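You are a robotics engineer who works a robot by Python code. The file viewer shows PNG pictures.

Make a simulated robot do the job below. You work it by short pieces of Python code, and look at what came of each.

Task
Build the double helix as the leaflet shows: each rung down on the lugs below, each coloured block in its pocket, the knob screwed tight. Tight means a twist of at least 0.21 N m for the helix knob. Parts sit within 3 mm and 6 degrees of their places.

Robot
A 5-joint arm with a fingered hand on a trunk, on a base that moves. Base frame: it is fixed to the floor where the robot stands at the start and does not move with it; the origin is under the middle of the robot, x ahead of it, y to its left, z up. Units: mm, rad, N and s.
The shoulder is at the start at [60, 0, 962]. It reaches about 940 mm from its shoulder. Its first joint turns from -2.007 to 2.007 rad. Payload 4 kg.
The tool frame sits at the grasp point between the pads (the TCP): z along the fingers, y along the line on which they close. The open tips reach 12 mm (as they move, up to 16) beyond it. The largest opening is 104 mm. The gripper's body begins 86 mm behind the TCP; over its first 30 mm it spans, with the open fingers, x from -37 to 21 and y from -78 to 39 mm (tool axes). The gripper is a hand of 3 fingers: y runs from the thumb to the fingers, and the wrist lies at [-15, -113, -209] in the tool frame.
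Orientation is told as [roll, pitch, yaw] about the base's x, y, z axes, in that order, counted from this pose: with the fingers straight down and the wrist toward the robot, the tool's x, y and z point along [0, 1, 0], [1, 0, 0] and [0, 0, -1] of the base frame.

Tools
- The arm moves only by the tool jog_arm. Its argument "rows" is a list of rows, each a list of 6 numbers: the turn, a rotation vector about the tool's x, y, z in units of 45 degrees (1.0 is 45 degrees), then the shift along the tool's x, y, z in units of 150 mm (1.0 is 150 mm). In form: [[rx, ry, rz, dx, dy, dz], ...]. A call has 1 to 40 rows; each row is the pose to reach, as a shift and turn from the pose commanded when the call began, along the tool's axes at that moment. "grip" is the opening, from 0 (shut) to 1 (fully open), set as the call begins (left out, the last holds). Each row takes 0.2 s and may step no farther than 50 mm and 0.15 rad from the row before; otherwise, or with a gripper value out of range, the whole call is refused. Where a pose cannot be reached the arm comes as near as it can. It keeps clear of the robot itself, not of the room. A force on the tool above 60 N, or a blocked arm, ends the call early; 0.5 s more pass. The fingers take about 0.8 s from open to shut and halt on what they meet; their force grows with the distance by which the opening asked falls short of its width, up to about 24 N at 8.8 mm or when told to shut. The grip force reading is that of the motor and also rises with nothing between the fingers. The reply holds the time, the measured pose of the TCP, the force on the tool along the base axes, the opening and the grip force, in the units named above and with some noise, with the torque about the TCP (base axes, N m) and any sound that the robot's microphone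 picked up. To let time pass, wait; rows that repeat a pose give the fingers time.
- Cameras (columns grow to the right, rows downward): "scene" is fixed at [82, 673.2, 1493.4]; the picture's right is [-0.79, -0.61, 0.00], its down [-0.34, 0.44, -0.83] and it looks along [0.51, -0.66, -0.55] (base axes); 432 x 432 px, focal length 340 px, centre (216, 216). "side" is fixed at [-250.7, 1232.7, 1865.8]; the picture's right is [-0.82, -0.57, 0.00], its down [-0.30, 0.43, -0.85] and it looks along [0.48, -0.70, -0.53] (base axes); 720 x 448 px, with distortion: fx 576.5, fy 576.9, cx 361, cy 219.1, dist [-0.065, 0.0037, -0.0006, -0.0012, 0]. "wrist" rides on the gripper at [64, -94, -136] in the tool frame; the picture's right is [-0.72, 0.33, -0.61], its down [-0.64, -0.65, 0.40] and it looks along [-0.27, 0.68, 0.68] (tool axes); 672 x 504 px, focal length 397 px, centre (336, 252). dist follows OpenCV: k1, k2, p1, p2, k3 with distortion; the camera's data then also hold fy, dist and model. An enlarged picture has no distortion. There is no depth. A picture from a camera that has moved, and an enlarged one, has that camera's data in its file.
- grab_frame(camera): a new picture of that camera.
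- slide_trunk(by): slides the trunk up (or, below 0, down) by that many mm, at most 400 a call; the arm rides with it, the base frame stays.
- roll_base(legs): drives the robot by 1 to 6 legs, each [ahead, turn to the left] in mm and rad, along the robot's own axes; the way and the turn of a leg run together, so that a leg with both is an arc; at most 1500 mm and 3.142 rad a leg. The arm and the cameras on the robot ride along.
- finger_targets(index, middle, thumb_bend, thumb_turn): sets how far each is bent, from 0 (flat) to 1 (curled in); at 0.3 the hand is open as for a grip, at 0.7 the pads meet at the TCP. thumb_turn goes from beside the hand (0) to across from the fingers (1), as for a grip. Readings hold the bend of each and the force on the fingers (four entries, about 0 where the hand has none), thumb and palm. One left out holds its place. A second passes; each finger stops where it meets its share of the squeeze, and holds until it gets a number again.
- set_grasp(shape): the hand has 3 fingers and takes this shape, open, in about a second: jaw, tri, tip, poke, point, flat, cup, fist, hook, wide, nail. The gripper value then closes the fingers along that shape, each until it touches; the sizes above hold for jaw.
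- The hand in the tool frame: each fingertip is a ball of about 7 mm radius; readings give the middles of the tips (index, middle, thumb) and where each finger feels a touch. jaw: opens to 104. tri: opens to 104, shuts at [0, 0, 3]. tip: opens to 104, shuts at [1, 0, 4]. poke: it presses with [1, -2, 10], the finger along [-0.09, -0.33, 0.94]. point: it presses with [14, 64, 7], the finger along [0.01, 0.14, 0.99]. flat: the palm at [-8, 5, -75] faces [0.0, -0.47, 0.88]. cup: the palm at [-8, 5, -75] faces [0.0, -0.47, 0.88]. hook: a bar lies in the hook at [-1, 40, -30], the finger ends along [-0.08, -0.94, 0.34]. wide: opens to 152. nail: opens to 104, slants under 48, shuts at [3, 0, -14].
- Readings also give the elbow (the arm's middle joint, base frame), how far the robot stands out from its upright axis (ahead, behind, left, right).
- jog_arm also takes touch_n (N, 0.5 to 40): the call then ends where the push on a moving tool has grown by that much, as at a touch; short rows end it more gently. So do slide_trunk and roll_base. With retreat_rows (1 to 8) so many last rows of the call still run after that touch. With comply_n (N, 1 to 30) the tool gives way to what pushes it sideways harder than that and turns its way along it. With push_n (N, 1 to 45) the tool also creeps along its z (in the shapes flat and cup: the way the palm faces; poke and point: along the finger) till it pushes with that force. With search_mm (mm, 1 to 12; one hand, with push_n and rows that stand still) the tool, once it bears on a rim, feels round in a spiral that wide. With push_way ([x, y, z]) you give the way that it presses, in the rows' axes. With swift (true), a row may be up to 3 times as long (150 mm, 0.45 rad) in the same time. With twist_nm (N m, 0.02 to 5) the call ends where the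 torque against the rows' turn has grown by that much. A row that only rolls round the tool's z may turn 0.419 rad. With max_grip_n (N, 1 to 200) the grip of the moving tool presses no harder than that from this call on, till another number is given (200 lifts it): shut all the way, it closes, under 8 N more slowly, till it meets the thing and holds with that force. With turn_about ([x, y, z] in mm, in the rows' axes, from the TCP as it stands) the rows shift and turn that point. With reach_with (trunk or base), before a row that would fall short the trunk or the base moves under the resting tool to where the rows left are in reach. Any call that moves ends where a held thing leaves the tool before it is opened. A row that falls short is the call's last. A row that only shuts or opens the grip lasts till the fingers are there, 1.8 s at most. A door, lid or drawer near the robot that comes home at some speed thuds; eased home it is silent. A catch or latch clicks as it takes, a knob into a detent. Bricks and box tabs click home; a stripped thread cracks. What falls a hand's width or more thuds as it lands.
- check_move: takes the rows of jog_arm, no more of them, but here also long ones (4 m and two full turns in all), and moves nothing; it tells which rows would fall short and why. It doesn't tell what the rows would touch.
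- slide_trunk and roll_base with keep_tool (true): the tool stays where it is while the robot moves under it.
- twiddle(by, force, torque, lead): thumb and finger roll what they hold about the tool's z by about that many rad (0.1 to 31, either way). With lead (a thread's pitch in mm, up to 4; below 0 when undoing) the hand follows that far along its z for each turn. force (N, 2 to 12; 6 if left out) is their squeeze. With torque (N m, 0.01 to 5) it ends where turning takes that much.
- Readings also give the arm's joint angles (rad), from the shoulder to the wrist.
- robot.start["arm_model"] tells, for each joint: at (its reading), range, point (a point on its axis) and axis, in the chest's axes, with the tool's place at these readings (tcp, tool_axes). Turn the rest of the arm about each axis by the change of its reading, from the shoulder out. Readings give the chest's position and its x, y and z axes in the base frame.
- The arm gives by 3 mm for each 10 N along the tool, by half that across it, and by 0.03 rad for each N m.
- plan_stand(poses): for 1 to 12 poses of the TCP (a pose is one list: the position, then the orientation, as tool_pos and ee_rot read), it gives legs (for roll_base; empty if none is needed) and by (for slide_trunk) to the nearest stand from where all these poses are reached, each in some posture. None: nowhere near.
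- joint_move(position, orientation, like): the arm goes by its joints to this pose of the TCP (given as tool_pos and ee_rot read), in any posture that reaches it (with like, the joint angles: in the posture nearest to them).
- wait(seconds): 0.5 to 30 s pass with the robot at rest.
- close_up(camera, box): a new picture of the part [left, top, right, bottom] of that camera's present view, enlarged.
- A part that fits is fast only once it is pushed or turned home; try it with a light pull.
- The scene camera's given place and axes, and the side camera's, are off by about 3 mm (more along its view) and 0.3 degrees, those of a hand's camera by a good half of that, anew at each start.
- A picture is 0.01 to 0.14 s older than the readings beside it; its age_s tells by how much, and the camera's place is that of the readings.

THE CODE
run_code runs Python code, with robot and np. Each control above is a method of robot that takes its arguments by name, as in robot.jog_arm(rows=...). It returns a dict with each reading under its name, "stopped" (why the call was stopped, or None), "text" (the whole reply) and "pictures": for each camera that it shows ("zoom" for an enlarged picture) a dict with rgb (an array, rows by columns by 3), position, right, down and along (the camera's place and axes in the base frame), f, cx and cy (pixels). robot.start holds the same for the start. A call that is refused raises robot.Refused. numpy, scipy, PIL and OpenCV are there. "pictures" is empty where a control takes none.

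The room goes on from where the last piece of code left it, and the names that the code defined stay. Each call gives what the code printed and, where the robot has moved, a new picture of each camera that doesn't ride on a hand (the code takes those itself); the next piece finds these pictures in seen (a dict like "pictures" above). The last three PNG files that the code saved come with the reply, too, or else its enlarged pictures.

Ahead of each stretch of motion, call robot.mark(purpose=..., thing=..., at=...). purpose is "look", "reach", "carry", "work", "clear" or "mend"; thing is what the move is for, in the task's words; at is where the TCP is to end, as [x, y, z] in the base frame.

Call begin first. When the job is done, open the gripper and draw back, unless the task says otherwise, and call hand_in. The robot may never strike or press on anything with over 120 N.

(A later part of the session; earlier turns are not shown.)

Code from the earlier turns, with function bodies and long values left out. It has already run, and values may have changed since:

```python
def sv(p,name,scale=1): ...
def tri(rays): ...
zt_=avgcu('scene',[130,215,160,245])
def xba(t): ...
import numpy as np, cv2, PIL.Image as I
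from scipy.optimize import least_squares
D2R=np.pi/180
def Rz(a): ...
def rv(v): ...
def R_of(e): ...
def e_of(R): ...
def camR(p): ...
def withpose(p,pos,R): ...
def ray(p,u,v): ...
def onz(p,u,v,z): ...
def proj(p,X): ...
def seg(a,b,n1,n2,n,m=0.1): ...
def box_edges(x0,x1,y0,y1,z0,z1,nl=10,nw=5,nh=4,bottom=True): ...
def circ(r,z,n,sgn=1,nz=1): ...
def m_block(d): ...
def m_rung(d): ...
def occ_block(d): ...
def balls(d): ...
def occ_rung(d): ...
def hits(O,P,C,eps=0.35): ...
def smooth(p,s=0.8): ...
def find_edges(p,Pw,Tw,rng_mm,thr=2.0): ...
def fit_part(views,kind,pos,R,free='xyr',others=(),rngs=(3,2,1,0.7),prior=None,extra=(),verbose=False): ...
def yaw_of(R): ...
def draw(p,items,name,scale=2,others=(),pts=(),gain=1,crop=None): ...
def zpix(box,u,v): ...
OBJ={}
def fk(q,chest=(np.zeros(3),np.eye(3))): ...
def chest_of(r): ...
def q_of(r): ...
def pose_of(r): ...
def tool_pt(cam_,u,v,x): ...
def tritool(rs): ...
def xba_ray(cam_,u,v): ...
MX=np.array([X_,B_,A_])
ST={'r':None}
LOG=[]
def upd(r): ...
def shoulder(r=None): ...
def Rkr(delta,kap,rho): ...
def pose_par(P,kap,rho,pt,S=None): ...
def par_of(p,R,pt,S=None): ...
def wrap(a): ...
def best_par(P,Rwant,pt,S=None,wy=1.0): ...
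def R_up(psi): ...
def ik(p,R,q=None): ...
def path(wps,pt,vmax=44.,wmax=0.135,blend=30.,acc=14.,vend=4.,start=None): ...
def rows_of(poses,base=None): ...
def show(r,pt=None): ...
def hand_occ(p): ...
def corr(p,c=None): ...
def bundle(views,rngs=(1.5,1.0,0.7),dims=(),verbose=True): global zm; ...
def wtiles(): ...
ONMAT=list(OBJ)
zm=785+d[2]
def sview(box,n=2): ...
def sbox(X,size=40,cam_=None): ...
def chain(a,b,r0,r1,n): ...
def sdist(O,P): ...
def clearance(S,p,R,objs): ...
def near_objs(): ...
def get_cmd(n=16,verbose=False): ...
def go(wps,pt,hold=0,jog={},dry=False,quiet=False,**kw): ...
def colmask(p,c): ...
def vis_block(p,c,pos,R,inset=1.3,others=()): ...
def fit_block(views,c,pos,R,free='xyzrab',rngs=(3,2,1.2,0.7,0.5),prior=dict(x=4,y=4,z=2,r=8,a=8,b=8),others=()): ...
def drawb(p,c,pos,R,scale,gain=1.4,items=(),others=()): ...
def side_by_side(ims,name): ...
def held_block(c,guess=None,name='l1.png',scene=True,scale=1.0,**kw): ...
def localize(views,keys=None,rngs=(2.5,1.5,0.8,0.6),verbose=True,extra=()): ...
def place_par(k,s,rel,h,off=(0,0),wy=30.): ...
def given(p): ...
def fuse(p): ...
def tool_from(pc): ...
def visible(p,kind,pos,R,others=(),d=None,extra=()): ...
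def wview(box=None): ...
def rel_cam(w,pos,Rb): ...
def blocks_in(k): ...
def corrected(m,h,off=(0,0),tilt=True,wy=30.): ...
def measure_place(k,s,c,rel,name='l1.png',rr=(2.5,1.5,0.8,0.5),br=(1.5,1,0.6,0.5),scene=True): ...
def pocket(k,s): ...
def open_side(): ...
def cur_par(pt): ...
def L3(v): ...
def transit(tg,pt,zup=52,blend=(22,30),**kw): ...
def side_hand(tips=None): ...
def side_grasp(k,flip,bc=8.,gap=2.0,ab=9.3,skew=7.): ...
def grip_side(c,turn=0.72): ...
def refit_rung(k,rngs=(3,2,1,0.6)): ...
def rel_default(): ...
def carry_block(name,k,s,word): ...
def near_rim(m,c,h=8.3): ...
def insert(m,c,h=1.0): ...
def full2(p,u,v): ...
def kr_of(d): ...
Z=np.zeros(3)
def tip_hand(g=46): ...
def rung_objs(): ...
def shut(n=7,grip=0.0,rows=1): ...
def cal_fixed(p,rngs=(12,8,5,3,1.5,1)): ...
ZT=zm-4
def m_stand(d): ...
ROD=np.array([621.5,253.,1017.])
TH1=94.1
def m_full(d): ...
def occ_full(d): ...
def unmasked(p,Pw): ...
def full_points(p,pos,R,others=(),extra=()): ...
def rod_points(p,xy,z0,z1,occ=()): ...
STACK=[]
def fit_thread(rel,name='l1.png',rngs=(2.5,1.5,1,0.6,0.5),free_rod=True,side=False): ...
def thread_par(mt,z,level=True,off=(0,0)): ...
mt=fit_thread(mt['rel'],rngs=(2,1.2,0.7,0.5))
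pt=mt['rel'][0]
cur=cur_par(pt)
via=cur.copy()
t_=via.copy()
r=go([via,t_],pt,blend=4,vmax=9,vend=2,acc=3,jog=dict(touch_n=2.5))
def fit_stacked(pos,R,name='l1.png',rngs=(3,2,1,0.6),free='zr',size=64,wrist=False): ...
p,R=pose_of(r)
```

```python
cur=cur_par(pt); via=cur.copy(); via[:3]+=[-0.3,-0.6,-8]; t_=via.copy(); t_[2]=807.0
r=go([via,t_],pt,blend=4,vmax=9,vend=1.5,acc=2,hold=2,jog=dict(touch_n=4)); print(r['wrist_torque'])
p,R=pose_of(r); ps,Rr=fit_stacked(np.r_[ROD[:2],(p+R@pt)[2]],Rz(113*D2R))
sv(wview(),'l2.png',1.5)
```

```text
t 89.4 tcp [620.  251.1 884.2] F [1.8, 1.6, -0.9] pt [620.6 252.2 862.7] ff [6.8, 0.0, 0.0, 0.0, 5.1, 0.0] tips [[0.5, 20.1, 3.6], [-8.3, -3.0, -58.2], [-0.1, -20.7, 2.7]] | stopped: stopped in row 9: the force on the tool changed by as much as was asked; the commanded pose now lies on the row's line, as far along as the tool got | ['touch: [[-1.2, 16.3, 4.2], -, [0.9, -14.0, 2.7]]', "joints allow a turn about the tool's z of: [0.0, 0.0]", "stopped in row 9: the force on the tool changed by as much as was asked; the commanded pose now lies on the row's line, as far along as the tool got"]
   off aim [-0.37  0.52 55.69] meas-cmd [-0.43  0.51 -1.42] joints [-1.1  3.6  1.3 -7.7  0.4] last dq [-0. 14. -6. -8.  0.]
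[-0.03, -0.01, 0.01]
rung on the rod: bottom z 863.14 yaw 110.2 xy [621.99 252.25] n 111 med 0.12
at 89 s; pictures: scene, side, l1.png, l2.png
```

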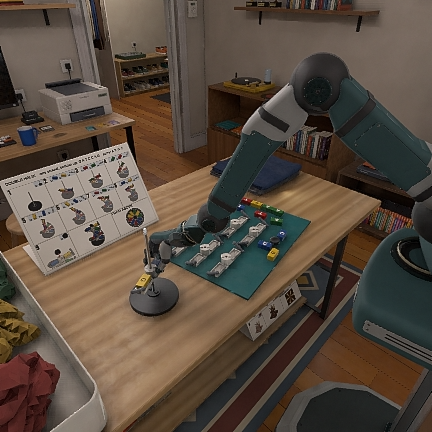

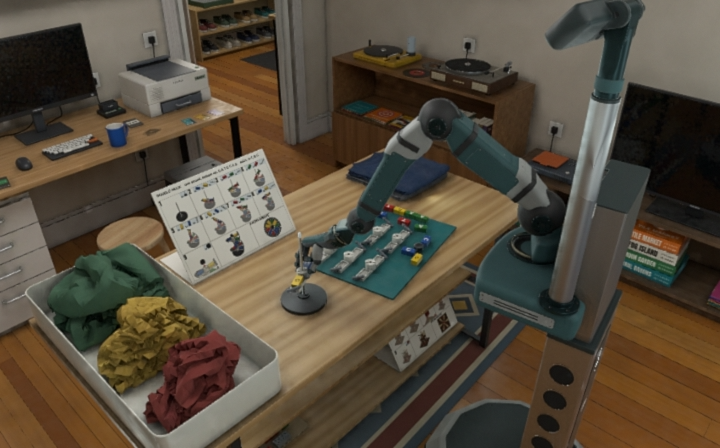

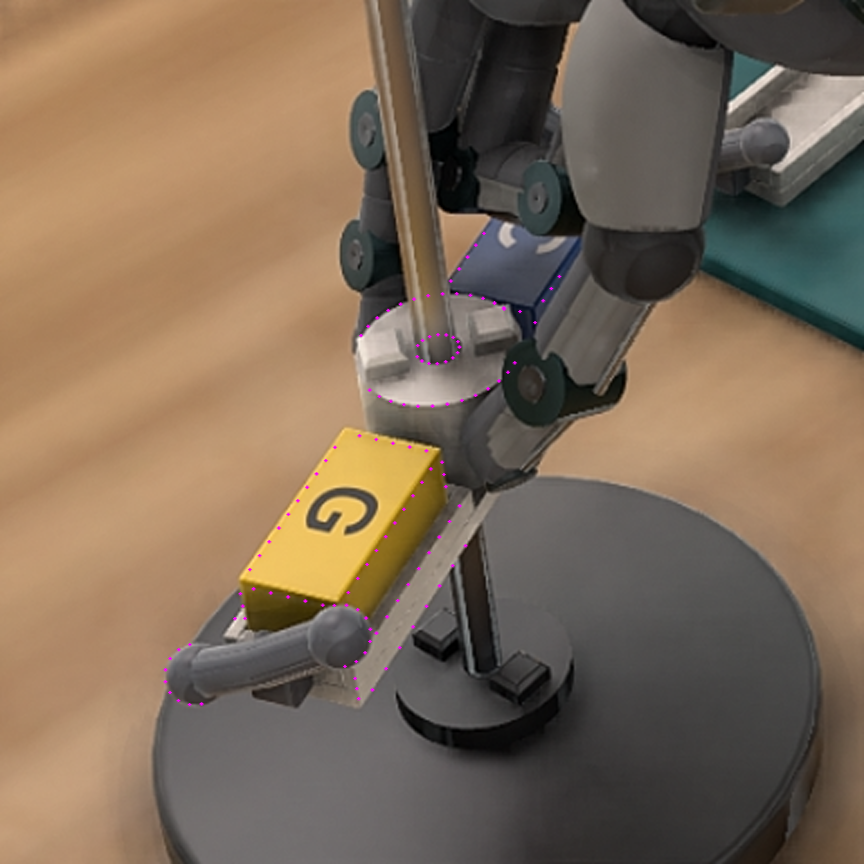

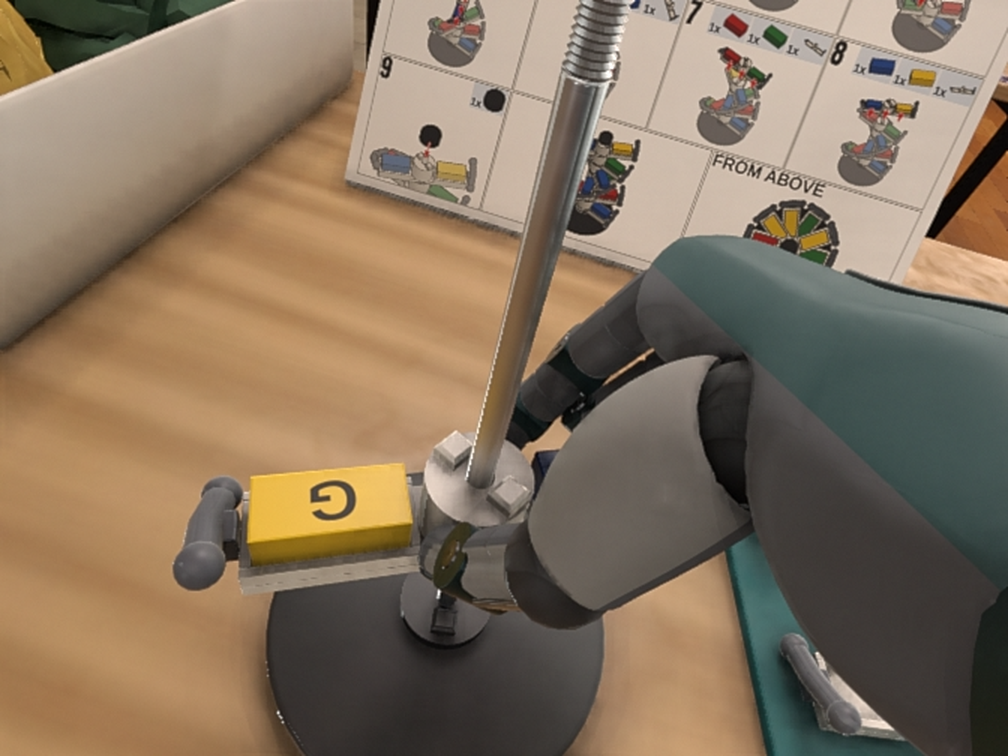

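```python
cur=cur_par(pt); via=cur.copy(); via[:3]+=[0.6,0.5,-6]; t_=via.copy(); t_[2]=808.0
r=go([via,t_],pt,blend=4,vmax=9,vend=1.5,acc=2,jog=dict(touch_n=5,comply_n=1.5)); print(r['wrist_torque'],np.degrees(cur_par(pt)[3:]-cur[3:]))
p,R=pose_of(r); ps,Rr=fit_stacked(np.r_[ROD[:2],(p+R@pt)[2]],Rz(110*D2R))
```

```text
t 92.2 tcp [621.8 251.7 831.1] F [1.2, 0.0, 2.7] pt [622.5 252.8 809.6] ff [6.8, 0.0, 0.1, 0.0, 6.0, 0.0] tips [[0.5, 20.1, 3.6], [-8.3, -3.0, -58.2], [-0.1, -20.7, 2.7]] | stopped: None | ['touch: [[-1.7, 16.8, 3.6], -, [0.9, -13.4, 3.0]]', "joints allow a turn about the tool's z of: [0.0, 0.0]"]
   off aim [0.81 0.6  1.59] meas-cmd [1.82 0.7  2.15] joints [-0.2 -2.4 -2.5  0.5 -0.7] last dq [-0. 13. -6. -7.  0.]
[0.01, 0.01, 0.01] [0.00188198 0.02133553]
rung on the rod: bottom z 810.17 yaw 108.5 xy [621.99 252.25] n 108 med 0.12
at 92 s; pictures: scene, side, l1.png
```

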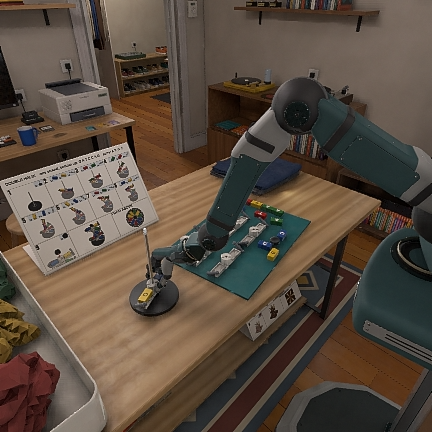

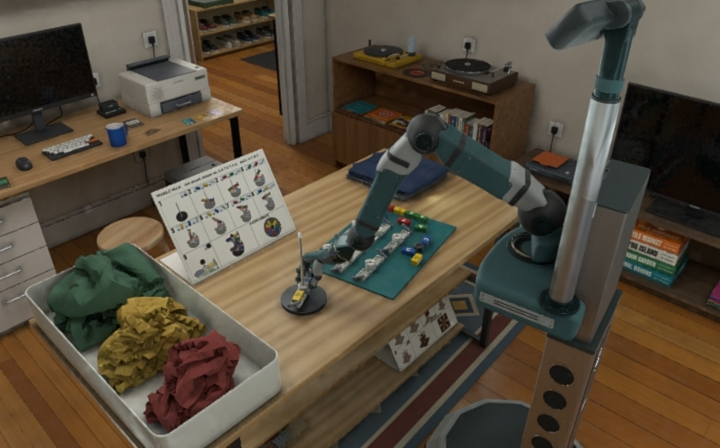

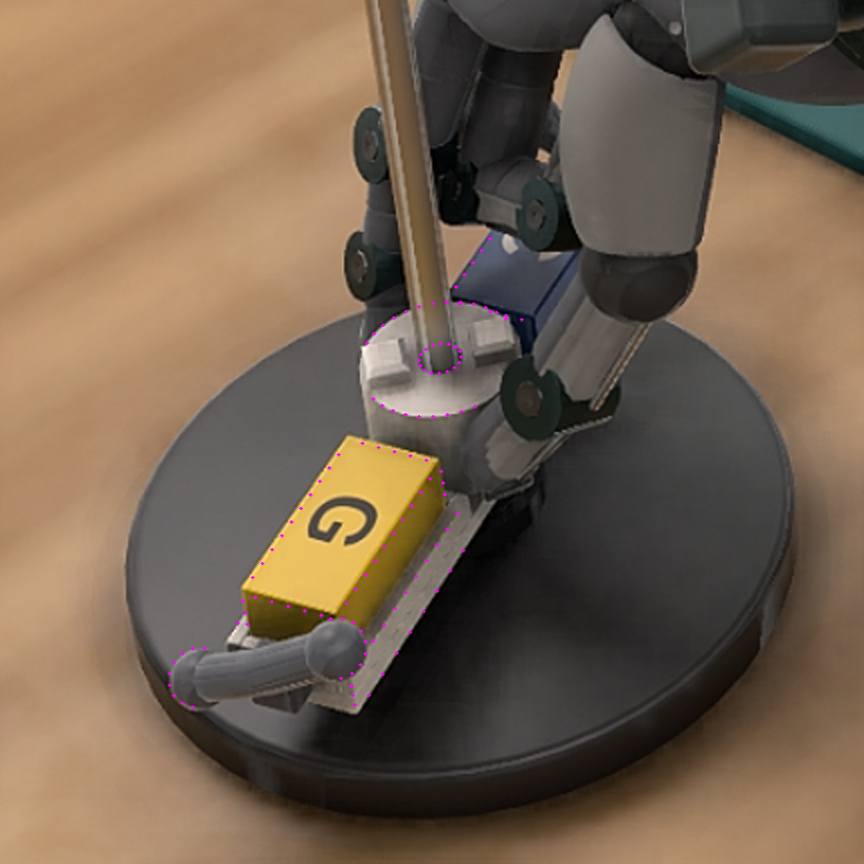

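```python
def tips_at(g): h=g/2+7.4; return np.array([0.5,h,3.6]),np.array([-0.3,-h,2.6])
def sweep_wps(ps,yaw0,yaw1,arm,kr_,g=50,rad=41.,h=17.5,over=2.5,cw=True,kr_end=None,lead=4.):
    """index tip path: beside the arm (at yaw0+arm), then round the rod to yaw1"""
    sg=1 if cw else -1; a0=yaw0+arm+sg*np.degrees(np.arcsin((17.2+lead)/rad)); a1=yaw1+arm+sg*(np.degrees(np.arcsin(16.9/rad))-over)
    n=max(2,int(abs(a1-a0)/8)+1); A=np.linspace(a0,a1,n+1)*D2R; kr_end=kr_ if kr_end is None else kr_end
    return [np.r_[ROD[0]+rad*np.cos(a),ROD[1]+rad*np.sin(a),ps[2]+h,np.array(kr_)+(np.array(kr_end)-kr_)*i/n] for i,a in enumerate(A)]
def check_sweep(wps,pt,ps,yaws,g=50):
    S=tip_hand(g); S[:,2]-=np.where(S[:,2]>-20,4.4,0)
    for w_,y in zip(wps,yaws):
        p,R,_=pose_par(w_[:3],w_[3],w_[4],pt); objs={'rung':('full',ps,Rz(y*D2R)),'rod':('stand',np.r_[ROD[:2],ZT],np.eye(3))}
        objs.update({'s%d'%i:s for i,s in enumerate(STACK)}); print(round(y),clearance(S[3:],p,R,objs))
ti,tt=tips_at(50); cur=cur_par(ti); wps=sweep_wps(ps,yaw_of(Rr),TH1,-180,cur[3:])
check_sweep([cur]+wps,ti,ps,[108.5]+list(np.linspace(108.5,TH1,len(wps))))
robot.mark(purpose='work',thing='first rung',at=L3(pose_par(wps[-1][:3],*wps[-1][3:],ti)[0]))
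r=upd(robot.jog_arm(rows=[[0,0,0,0,0,0]],grip=0.48)); show(r); print(r['opening'])
```

```text
108 {'rung': (3.8, 41), 'rod': (11.9, 38)}
108 {'rung': (5.3, 41), 'rod': (19.2, 15)}
104 {'rung': (4.1, 0), 'rod': (22.4, 15)}
99 {'rung': (2.9, 0), 'rod': (23.2, 15)}
94 {'rung': (1.8, 0), 'rod': (23.2, 15)}
t 93.7 tcp [618.8 251.3 828.6] F [0.45, -0.11, 1.03] ff [0.0, 0.0, 0.0, 0.0, 0.1, 0.0] tips [[-0.4, 32.6, 4.5], [-9.1, -2.8, -47.0], [-1.0, -32.4, 4.2]] | stopped: None | ["joints allow a turn about the tool's z of: [0.0, 0.0]"]
49.3
at 94 s; pictures: scene, side
```

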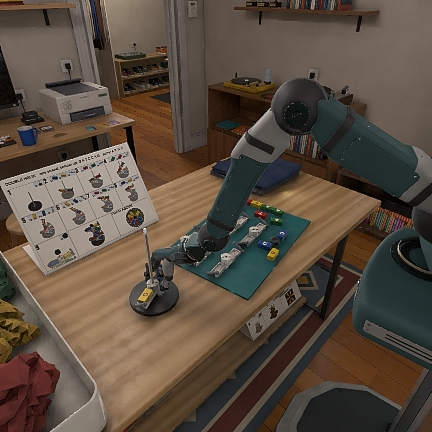

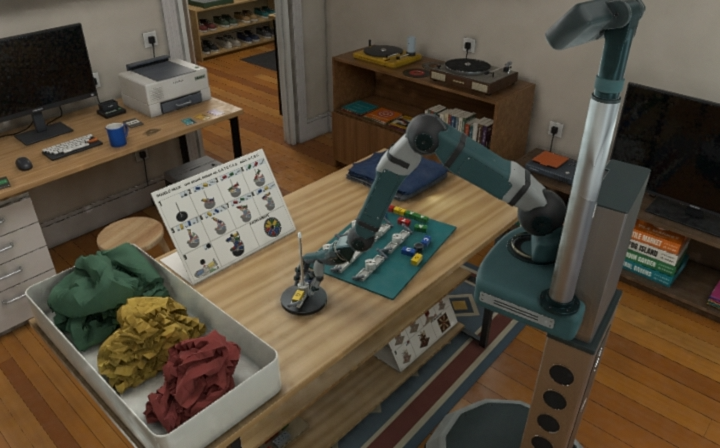

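```python
ti=np.array(ST['r']['fingertips'][0]); cur=cur_par(ti); wps=sweep_wps(ps,yaw_of(Rr),TH1,-180,cur[3:],over=2.0)
r=go(wps,ti,blend=4,vmax=4,vend=1.0,acc=0.6,jog=dict(touch_n=2.5))
ps,Rr=fit_stacked(np.r_[ROD[:2],807.5],Rz(95*D2R),rngs=(4,3,2,1,0.6))
```

```text
t 97.2 tcp [609.1 221.9 830.6] F [0.6, -0.9, -0.9] pt [641.2 215.6 826.8] ff [0.0, 0.1, 0.0, 0.0, 0.0, 0.0] tips [[-0.4, 32.6, 4.5], [-9.3, -3.4, -47.1], [-1.0, -32.4, 4.2]] | stopped: None | ["joints allow a turn about the tool's z of: [0.0, 0.0]"]
   off aim [ 0.93  0.01 -0.85] meas-cmd [ 0.99 -0.   -0.91] joints [ 0.5  5.2 -2.1 -8.8 -3.3] last dq [ 1. -3.  9. -6.  0.]
rung on the rod: bottom z 806.99 yaw 91.2 xy [622.01 252.28] n 158 med 0.14
at 97 s; pictures: scene, side, l1.png
```

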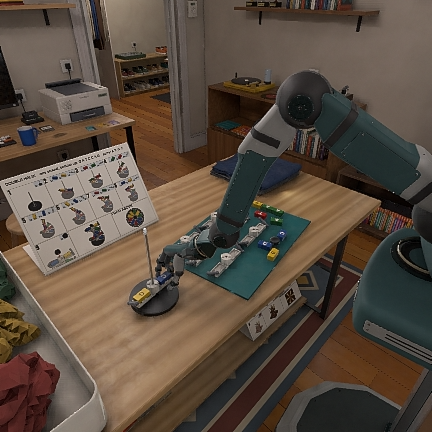

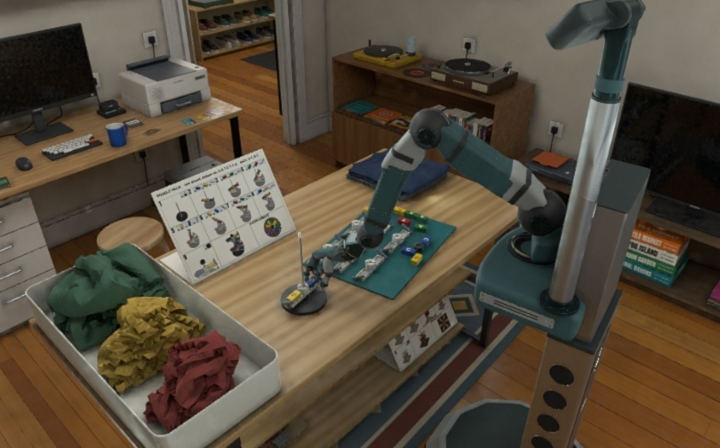

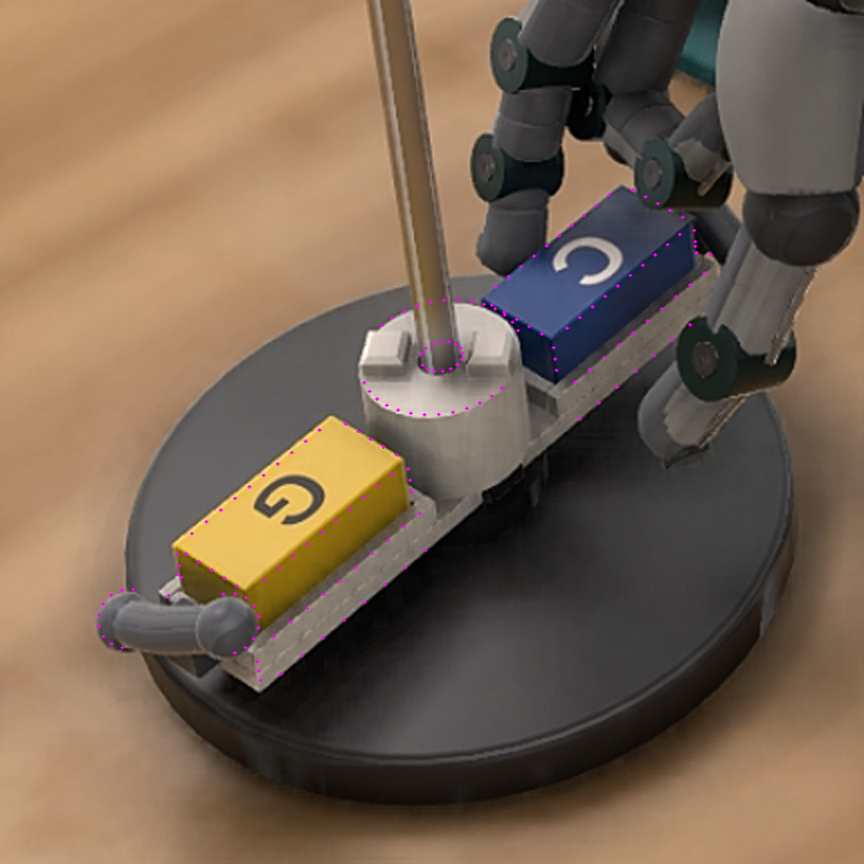

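```python
w=corr(wview()); uv=proj(w,np.r_[ROD[:2],815]); print(uv)
u,v=uv; u=int(np.clip(u,70,602)); v=int(np.clip(v,53,451))
w2=corr(wview([u-70,v-53,u+70,v+52])); draw(w2,[],'l1.png',1.6,gain=1.8);
s1=corr(sview(sbox(np.r_[ROD[:2],812],22),4)); draw(s1,[],'l2.png',2,gain=1.8);
print(w2['f']*1.6/((np.r_[ROD[:2],808]+[-14,0,0]-w2['position'])@w2['along']))
```

```text
[257.27696668 313.1393565 ]
16.25088495554745
at 97 s; pictures: l1.png, l2.png
```

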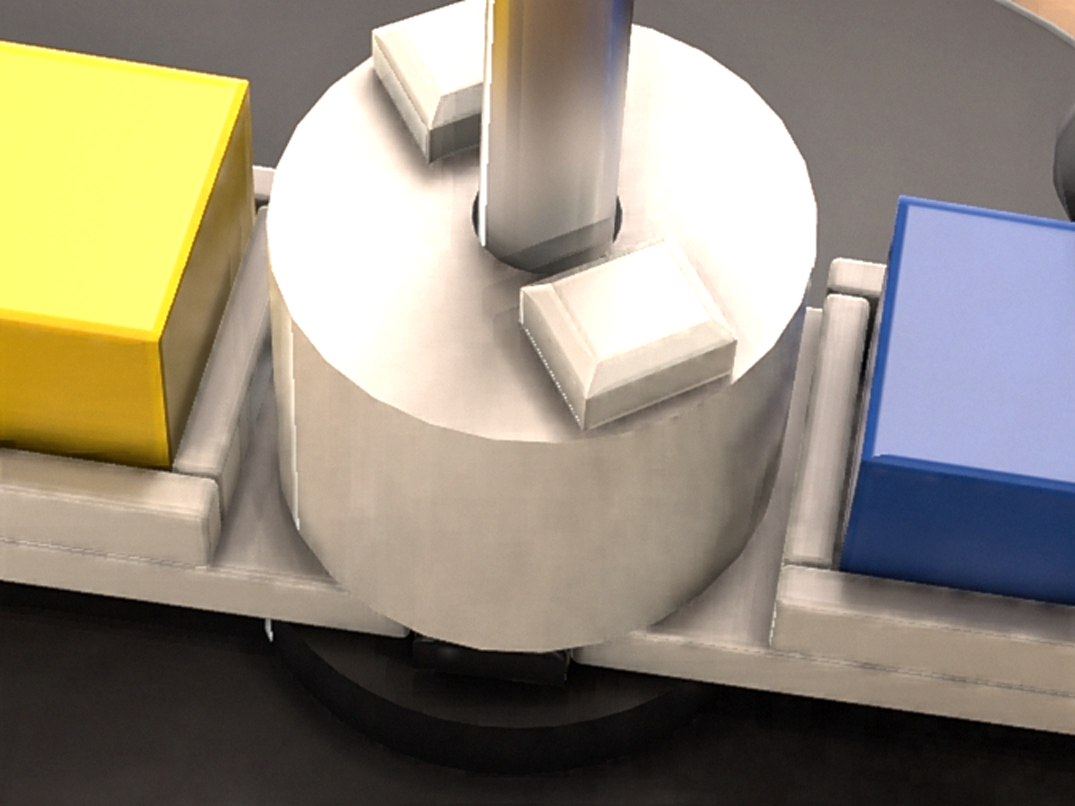

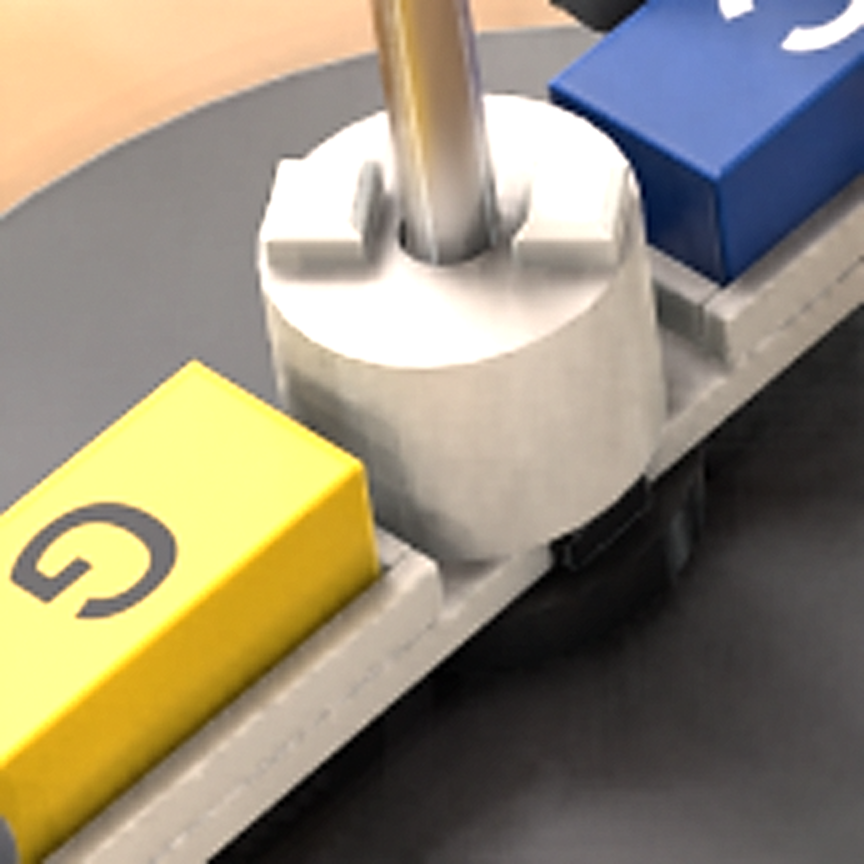

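```python
STACK.append(('full',ps.copy(),Rr.copy()))
def refit_block(k,init=None,rngs=(4,3,2,1,0.6),name=None):
    o=OBJ[k]; pos,R=(o[1],o[2]) if init is None else init; s_=corr(sview(sbox(pos+[0,0,8],30),2))
    p2,R2,inf=fit_block([s_],k[0],pos,R,free='xyr',rngs=rngs,prior=dict(x=20,y=20,r=30),others=[OBJ[j] for j in ONMAT if j!=k]); print(k,p2.round(1),round(yaw_of(R2),1),inf)
    if inf['n'] and inf['n'][0]>30 and inf['inl']>0.6: o[1],o[2]=p2,R2
    else: print('   weak fit')
    return drawb(s_,k[0],p2,R2,1.2,gain=1.2,others=[OBJ[j] for j in ONMAT if j!=k])
# draw back
ti=np.array(ST['r']['fingertips'][0]); cur=cur_par(ti); a=cur.copy(); a[:3]+=[4,0,3]; b=a.copy(); b[:3]+=[0,-12,45]
c=np.r_[625,150,zm+135,0.1,0.35]
robot.mark(purpose='clear',thing='first rung',at=L3(c[:3]))
r=go([a,b,c],ti,blend=[3,25])
robot.mark(purpose='reach',thing='red T block',at=[725,-335,797])
r=upd(robot.finger_targets(index=0.745,middle=0.76,thumb_bend=0.77,thumb_turn=0.54)); show(r); print(r['bend'])
r=upd(robot.roll_base(legs=[[0,-0.6],[139,-0.24]])); show(r); print(r['bend'],r['robot x, y, heading'],shoulder(),r['stands out'])
ims=[refit_block('A3',(np.r_[524,-260,zm],Rz(22*D2R))),refit_block('A2',(np.r_[550,-318,zm],Rz(0)))]; side_by_side(ims,'l1.png')
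```

```text
t 99.8 tcp [600.9 151.1 941.5] F [-0.4, -0.7, -0.2] pt [626.2 148.4 920.7] ff [0.0, 0.0, 0.1, 0.0, 0.1, 0.0] tips [[-0.4, 32.6, 4.5], [-8.1, -2.6, -46.8], [-1.0, -32.4, 4.2]] | stopped: None | ["joints allow a turn about the tool's z of: [0.0, 0.0]"]
   off aim [ 1.23 -1.62 -2.01] meas-cmd [ 0.89 -1.52 -2.03] joints [ 2.8  2.9  1.4 -7.1 -4.6] last dq [  7.  25. -66. 102. -35.]
t 101.0 tcp [601.  151.1 941.3] F [0.07, -0.26, 0.15] ff [0.1, 0.1, 0.1, 0.0, 0.0, 0.0] tips [[6.1, 11.6, 13.7], [-8.7, 21.9, -37.4], [9.9, -8.5, -4.2]] | stopped: None | []
[0.62, 0.9, 0.62, 0.96]
t 104.6 tcp [ 616.6 -437.4  941.7] F [0.3, 0.1, 0.3] ff [0.0, 0.0, 0.0, 0.1, 0.0, 0.0] tips [[7.7, 4.9, 7.1], [-8.7, 8.6, -25.3], [13.3, 0.1, 0.1]] | stopped: None | []
[0.7, 0.83, 0.75, 0.96] [107.7, -94.5, -0.837] [ 140.94421927 -137.30160996 1146.1718327 ] [681.0, 286.0, 326.0, 326.0]
A3 [ 522.6 -258.1  787.7] 19.5 {'n': [90], 'med': 0.095, 'inl': 0.85, 'dx': [-1.4, 1.9, -2.5]}
A2 [ 550.1 -316.3  787.7] 0.3 {'n': [126], 'med': 0.095, 'inl': 0.92, 'dx': [0.1, 1.7, 0.3]}
at 105 s; pictures: scene, side, l1.png
```

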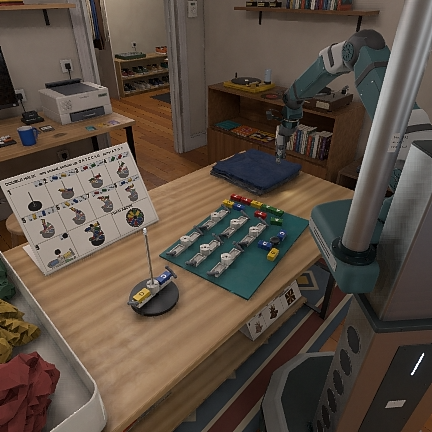

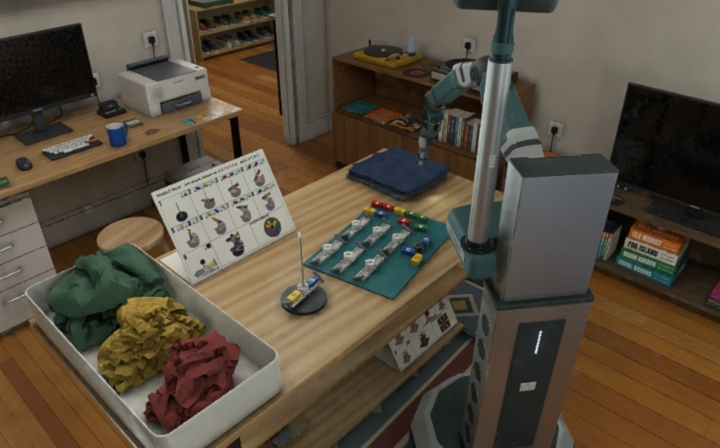

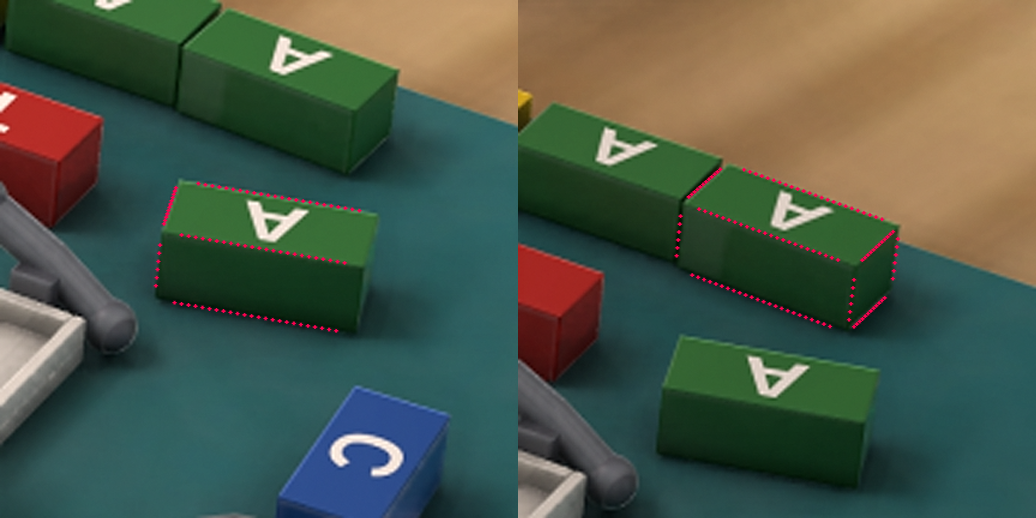

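```python
for l in LOG:
    if l['shape']=='fingers' and (not 'lastb' in dir() or l['bend']!=lastb): print(l['t'],l['bend'],(np.array(l['fingertips'])@MX.T).round(1)[[0,2]].tolist()); lastb=l['bend']
r=upd(robot.finger_targets(index=0.745,middle=0.76,thumb_bend=0.77,thumb_turn=0.54)); show(r); print(r['bend'])
```

```text
3.3 [0.75, 0.76, 0.76, 0.73] [[4.5, -1.4, -5.2], [39.5, 6.2, -4.3]]
4.6 [0.74, 0.76, 0.78, 0.63] [[4.6, -1.9, -3.0], [48.5, 11.9, -5.5]]
7.8 [0.74, 0.76, 0.77, 0.61] [[4.6, -1.9, -3.0], [49.3, 11.3, -7.3]]
17.9 [0.74, 0.76, 0.74, 0.77] [[6.1, -0.2, -2.6], [40.5, 6.4, -4.2]]
19.0 [0.74, 0.76, 0.74, 0.72] [[6.0, -1.2, -3.4], [39.2, 6.5, -5.9]]
25.6 [0.74, 0.76, 0.76, 0.61] [[6.6, -1.2, -2.1], [53.4, 15.0, -9.5]]
29.4 [0.74, 0.76, 0.75, 0.56] [[6.6, -1.2, -2.1], [53.0, 15.5, -8.7]]
33.7 [0.74, 0.76, 0.76, 0.77] [[4.8, -0.2, -2.6], [37.7, 6.7, -3.6]]
42.3 [0.74, 0.76, 0.78, 0.62] [[7.0, 1.4, -2.7], [51.7, 15.9, -7.6]]
45.4 [0.75, 0.76, 0.82, 0.07] [[5.4, -2.0, -5.4], [75.5, 41.9, -21.7]]
101.0 [0.62, 0.9, 0.62, 0.96] [[6.1, 11.6, 13.7], [9.9, -8.5, -4.2]]
104.6 [0.7, 0.83, 0.75, 0.96] [[7.7, 4.9, 7.1], [13.3, 0.1, 0.1]]
t 106.7 tcp [ 620.2 -434.4  942.3] F [0.0, -0.06, 0.11] ff [0.1, 0.1, 0.1, 0.0, 0.0, 0.1] tips [[5.8, 5.7, 7.4], [-9.3, 3.4, -17.3], [13.0, 1.0, -0.8]] | stopped: None | []
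[0.7, 0.79, 0.74, 0.96]
at 107 s; pictures: scene, side
```

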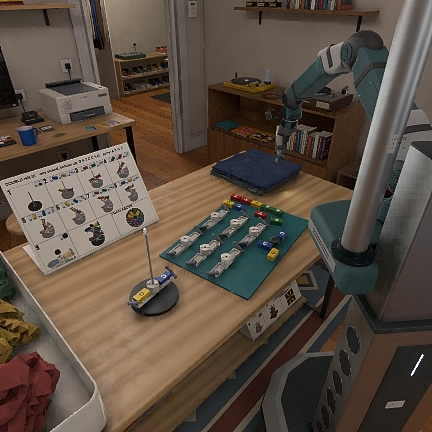

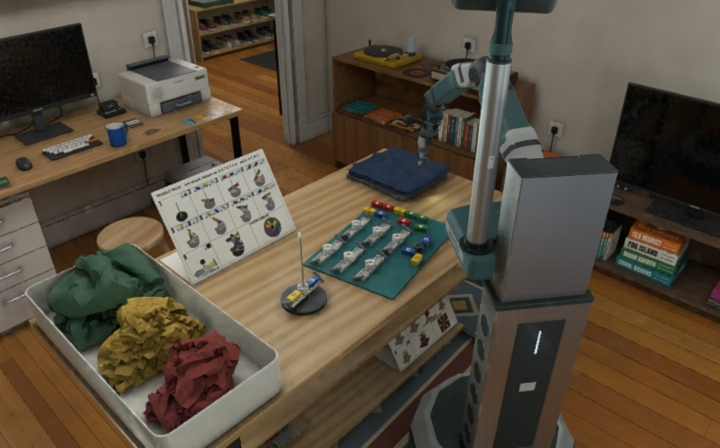

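```python
robot.mark(purpose='mend',thing='red T block',at=L3(ST['r']['tool_pos']))
r=upd(robot.finger_targets(index=0.62,thumb_bend=0.62,thumb_turn=0.54)); show(r); print(r['bend'])
```

```text
t 108.0 tcp [ 619.2 -435.9  939.9] F [0.04, 0.05, -0.03] ff [0.0, 0.0, 0.1, 0.0, 0.1, 0.0] tips [[6.2, 11.5, 13.3], [-9.8, 1.0, -9.1], [12.4, -18.1, -8.7]] | stopped: None | []
[0.62, 0.76, 0.66, 0.94]
at 108 s; pictures: scene, side
```

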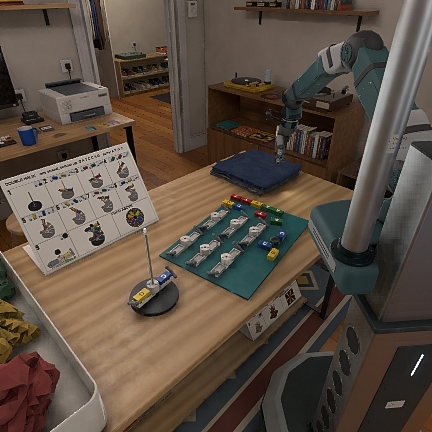

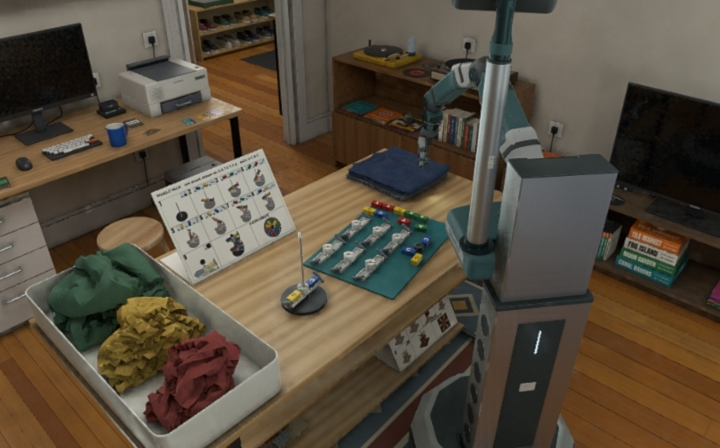

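```python
r=upd(robot.finger_targets(thumb_turn=0.45)); show(r); print(r['bend'])
```

```text
t 109.0 tcp [ 619.2 -435.9  939.9] F [0.13, 0.03, -0.28] ff [0.0, 0.0, 0.0, 0.0, 0.0, 0.0] tips [[6.2, 11.5, 13.3], [-9.8, 1.0, -9.1], [12.5, -18.7, -9.3]] | stopped: None | []
[0.62, 0.76, 0.63, 0.94]
at 109 s; pictures: scene, side
```

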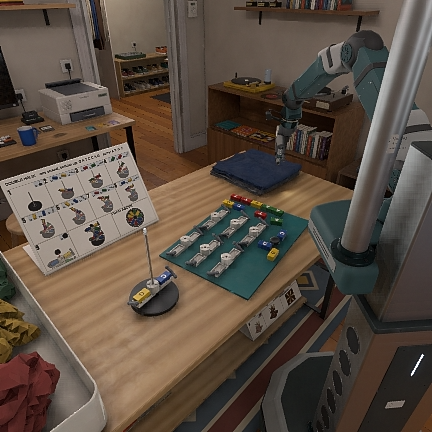

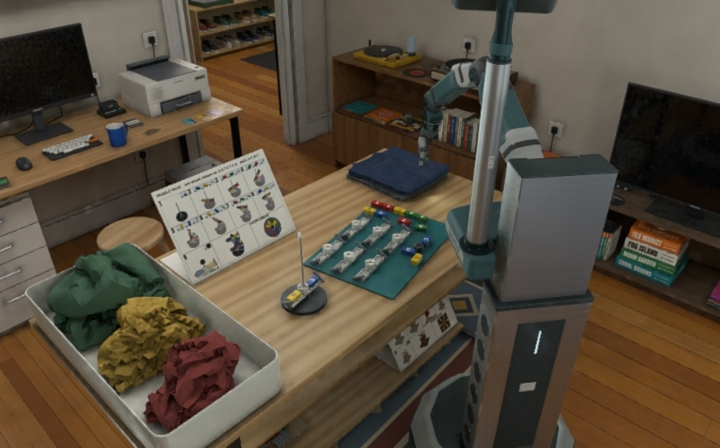

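```python
print(r['text'])
for l in LOG[-6:]: print(l['t'],l['grip_force'],l['opening'],l['bend'],l['fingertips'])
for l in LOG[:3]: print(l['t'],l['grip_force'],l['opening'],l['bend'],l['fingertips'])
sv(wview(),'l1.png',1.5); s1=sview(sbox(np.array(r['tool_pos'])+[0,0,50],50)); sv(s1,'l2.png',2)
```

```text
t: 109.0
tool_pos: [619.2, -435.9, 939.9]
ee_rot: [0.042, 0.548, -0.933]
ft_force: [0.7, -0.4, 0.7]
mean force: [0.13, 0.03, -0.28]
wrist_torque: [0.03, -0.01, -0.01]
opening: 23.8
grip_force: 0.0
shape: fingers
bend: [0.62, 0.76, 0.63, 0.94]
finger forces: [0.0, 0.0, 0.0, 0.0, 0.0, 0.0]
fingertips: [[6.2, 17.2, 3.7], [-9.8, -4.7, -7.9], [12.5, -20.5, 3.8]]
joint angles: [-0.227, 0.773, 0.0, 1.452, 0.0, 0.815, 0.347]
elbow: [359.5, -290.8, 1364.4]
trunk travel left (down, up): [-659.0, 331.0]
robot x, y, heading: [107.7, -94.5, -0.837]
stands out: [681.0, 287.0, 326.0, 326.0]
chest position: [101.4, -89.2, 1145.0]
chest axes: [[0.6695, -0.7428, 0.0027], [0.7428, 0.6695, 0.0004], [-0.0021, 0.0018, 1.0]]
99.8 0.1 49.3 [0.5, 0.93, 0.5, 1.0] [[-0.4, 32.6, 4.5], [-8.1, -2.6, -46.8], [-1.0, -32.4, 4.2]]
101.0 0.1 13.8 [0.62, 0.9, 0.62, 0.96] [[6.1, 17.5, 4.0], [-8.7, -5.0, -43.0], [9.9, -9.3, 1.7]]
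104.6 0.1 0.0 [0.7, 0.83, 0.75, 0.96] [[7.7, 8.2, 2.7], [-8.7, -8.4, -25.4], [13.3, 0.1, 0.0]]
106.7 0.2 0.0 [0.7, 0.79, 0.74, 0.96] [[5.8, 9.0, 2.5], [-9.3, -7.7, -15.8], [13.0, 0.3, -1.2]]
108.0 0.0 22.9 [0.62, 0.76, 0.66, 0.94] [[6.2, 17.2, 3.7], [-9.8, -4.7, -7.9], [12.4, -19.7, 4.0]]
109.0 0.0 23.8 [0.62, 0.76, 0.63, 0.94] [[6.2, 17.2, 3.7], [-9.8, -4.7, -7.9], [12.5, -20.5, 3.8]]
3.3 0.0 20.3 [0.75, 0.76, 0.76, 0.73] [[4.5, -4.3, -3.3], [-9.8, -3.9, -7.0], [39.5, 2.4, -7.2]]
4.6 0.0 30.6 [0.74, 0.76, 0.78, 0.63] [[4.6, -3.3, -1.3], [-9.8, -3.9, -7.0], [48.5, 6.2, -11.5]]
7.8 0.1 32.5 [0.74, 0.76, 0.77, 0.61] [[4.6, -3.3, -1.3], [-9.8, -3.9, -7.0], [49.3, 4.6, -12.6]]
at 109 s; pictures: l1.png, l2.png
```

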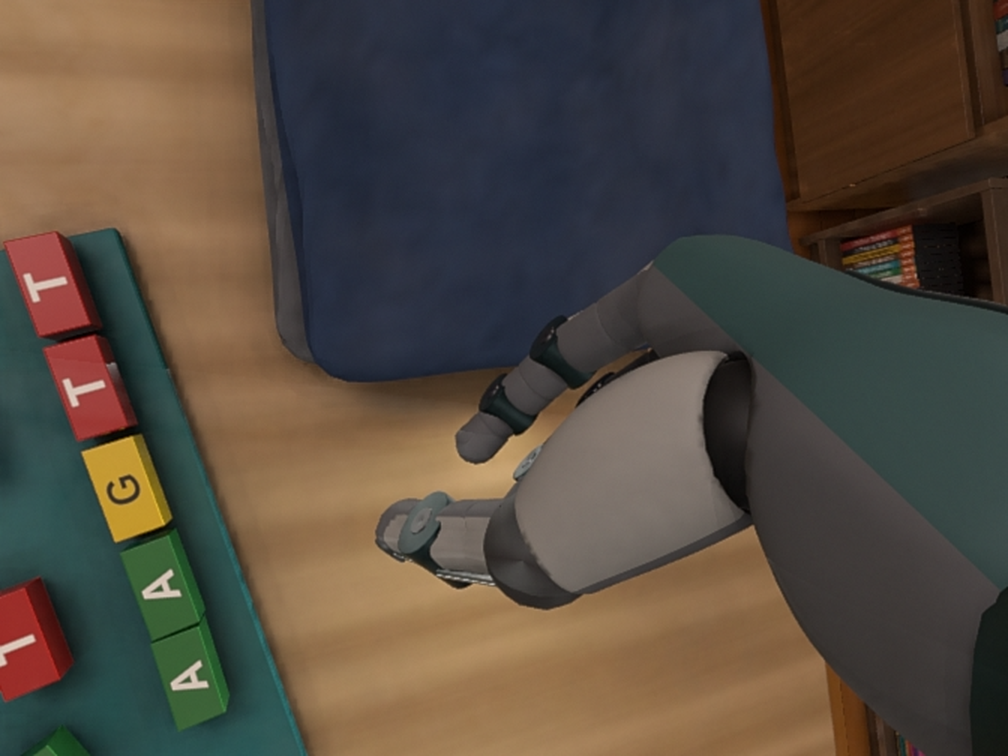

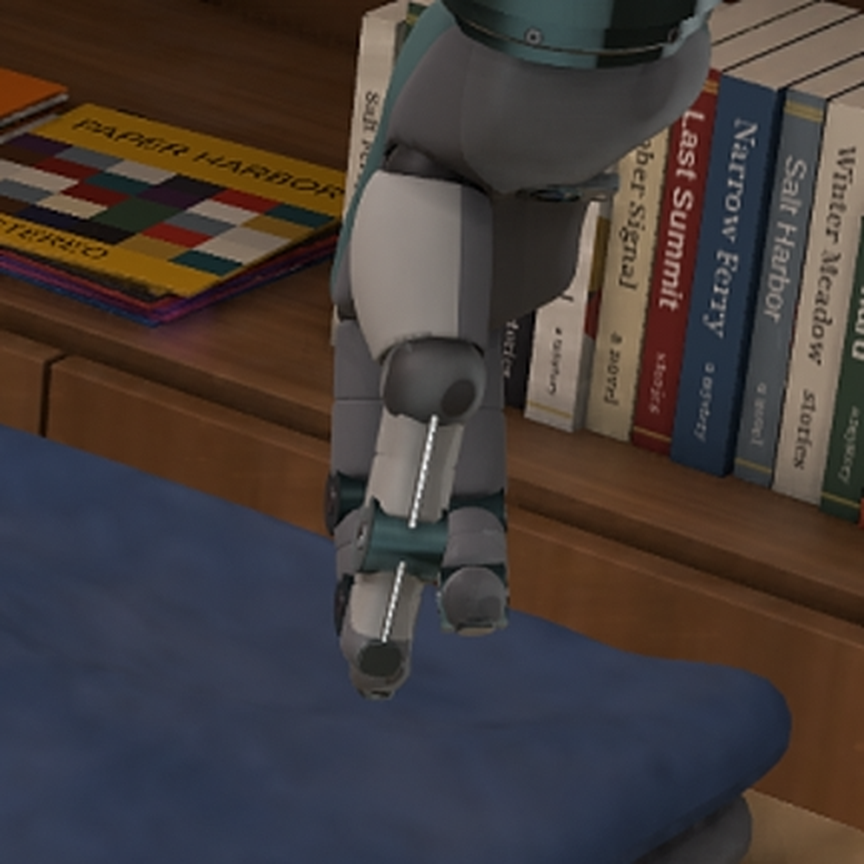

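```python
robot.mark(purpose='reach',thing='red T block',at=[725,-335,797])
o=OBJ['T1']; PB=MX.T@np.array([26,8,9.3]); R=R_up((yaw_of(o[2])-7)*D2R)
tg,err=best_par(o[1]+[0,0,48],R,PB); print(np.degrees(tg[3:]),ik(*pose_par(tg[:3],tg[3],tg[4],PB)[:2]))
r=go([tg],PB,jog=dict(max_grip_n=200)); print(r['bend'],r['shape'])
```

```text
[-6.00663896e-13 -1.46519436e+01] (array([-0.49533666,  1.21264122,  0.89879561,  1.03274737, -0.25515681]), np.float64(0.3178720141789955))
t 111.4 tcp [ 723.6 -336.   846. ] F [0.7, 0.2, -0.6] pt [ 733.9 -310.8  836.7] ff [0.1, 0.0, 0.0, 0.1, 0.1, 0.0] tips [[6.2, 11.5, 13.3], [-9.8, 1.0, -9.1], [57.4, -7.3, -19.4]] | stopped: None | ["joints allow a turn about the tool's z of: [0.0, 0.0]"]
   off aim [-0.54 -0.75  0.98] meas-cmd [-0.72 -0.42  1.04] joints [ 1.  -7.  10.5 -5.8 -0. ] last dq [-23.  51. -76.  34. -53.]
[0.62, 0.76, 0.63, 0.59] fingers
at 111 s; pictures: scene, side
```

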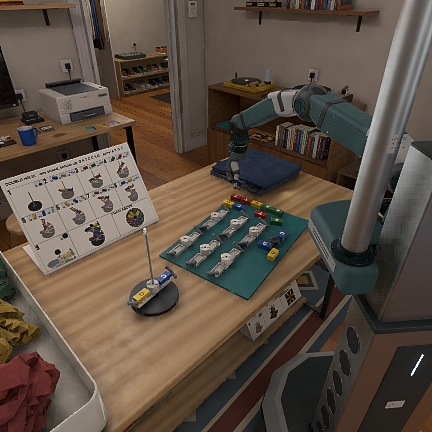

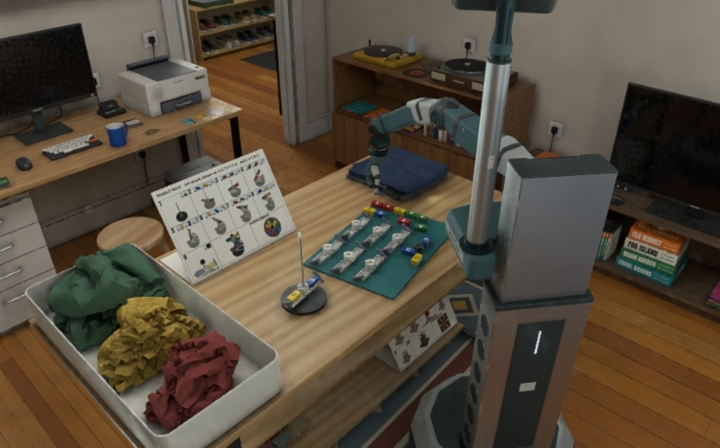

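```python
r=upd(robot.finger_targets(index=0.745,thumb_bend=0.77,thumb_turn=0.54)); show(r); print(r['bend'])
def look_block(k,flip,name='l1.png',**kw):
    """check the block's place, and give the hand's true offset from its commanded pose"""
    im=refit_block(k,rngs=(2,1,0.6)); T=wtiles(); o=OBJ[k]
    x,pcs=localize(T,verbose=True); tp,R=tool_from(pcs[0]); cur_par(Z)
    P,Rg,pt=side_grasp(k,flip,**kw); off=tp+R@pt-ST['cmd'][0]-ST['cmd'][1]@pt
    print('true-cmd',off.round(2),clearance(side_hand(),P-Rg@pt,Rg,rung_objs()))
    w=wview(); pc=corr(w); pc=withpose(pc,pcs[0]['position'],camR(pcs[0])); side_by_side([draw(pc,[OBJ[j] for j in ONMAT],None,1.3),im],name)
    return off
off=look_block('T1',0,ab=10.)
```

```text
t 112.3 tcp [ 723.5 -336.   846. ] F [0.01, -0.3, -0.02] ff [0.0, 0.0, 0.1, 0.0, 0.1, 0.1] tips [[4.9, -0.5, -2.7], [-9.8, 1.0, -9.1], [50.1, 12.0, -7.9]] | stopped: None | []
[0.74, 0.76, 0.77, 0.61]
T1 [ 734.6 -309.9  787.7] 2.7 {'n': [113], 'med': 0.11, 'inl': 0.8, 'dx': [0.2, 0.2, 0.7]}
true - read [ 0.9   0.04 -0.44 -0.21  0.48 -0.28] n 175 med 0.091
true-cmd [ 1.15 -0.05  0.33] {'T1': (2.1, 0), 'T2': (10.4, 0), 'G3': (13.9, 40)}
at 112 s; pictures: scene, side, l1.png
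```

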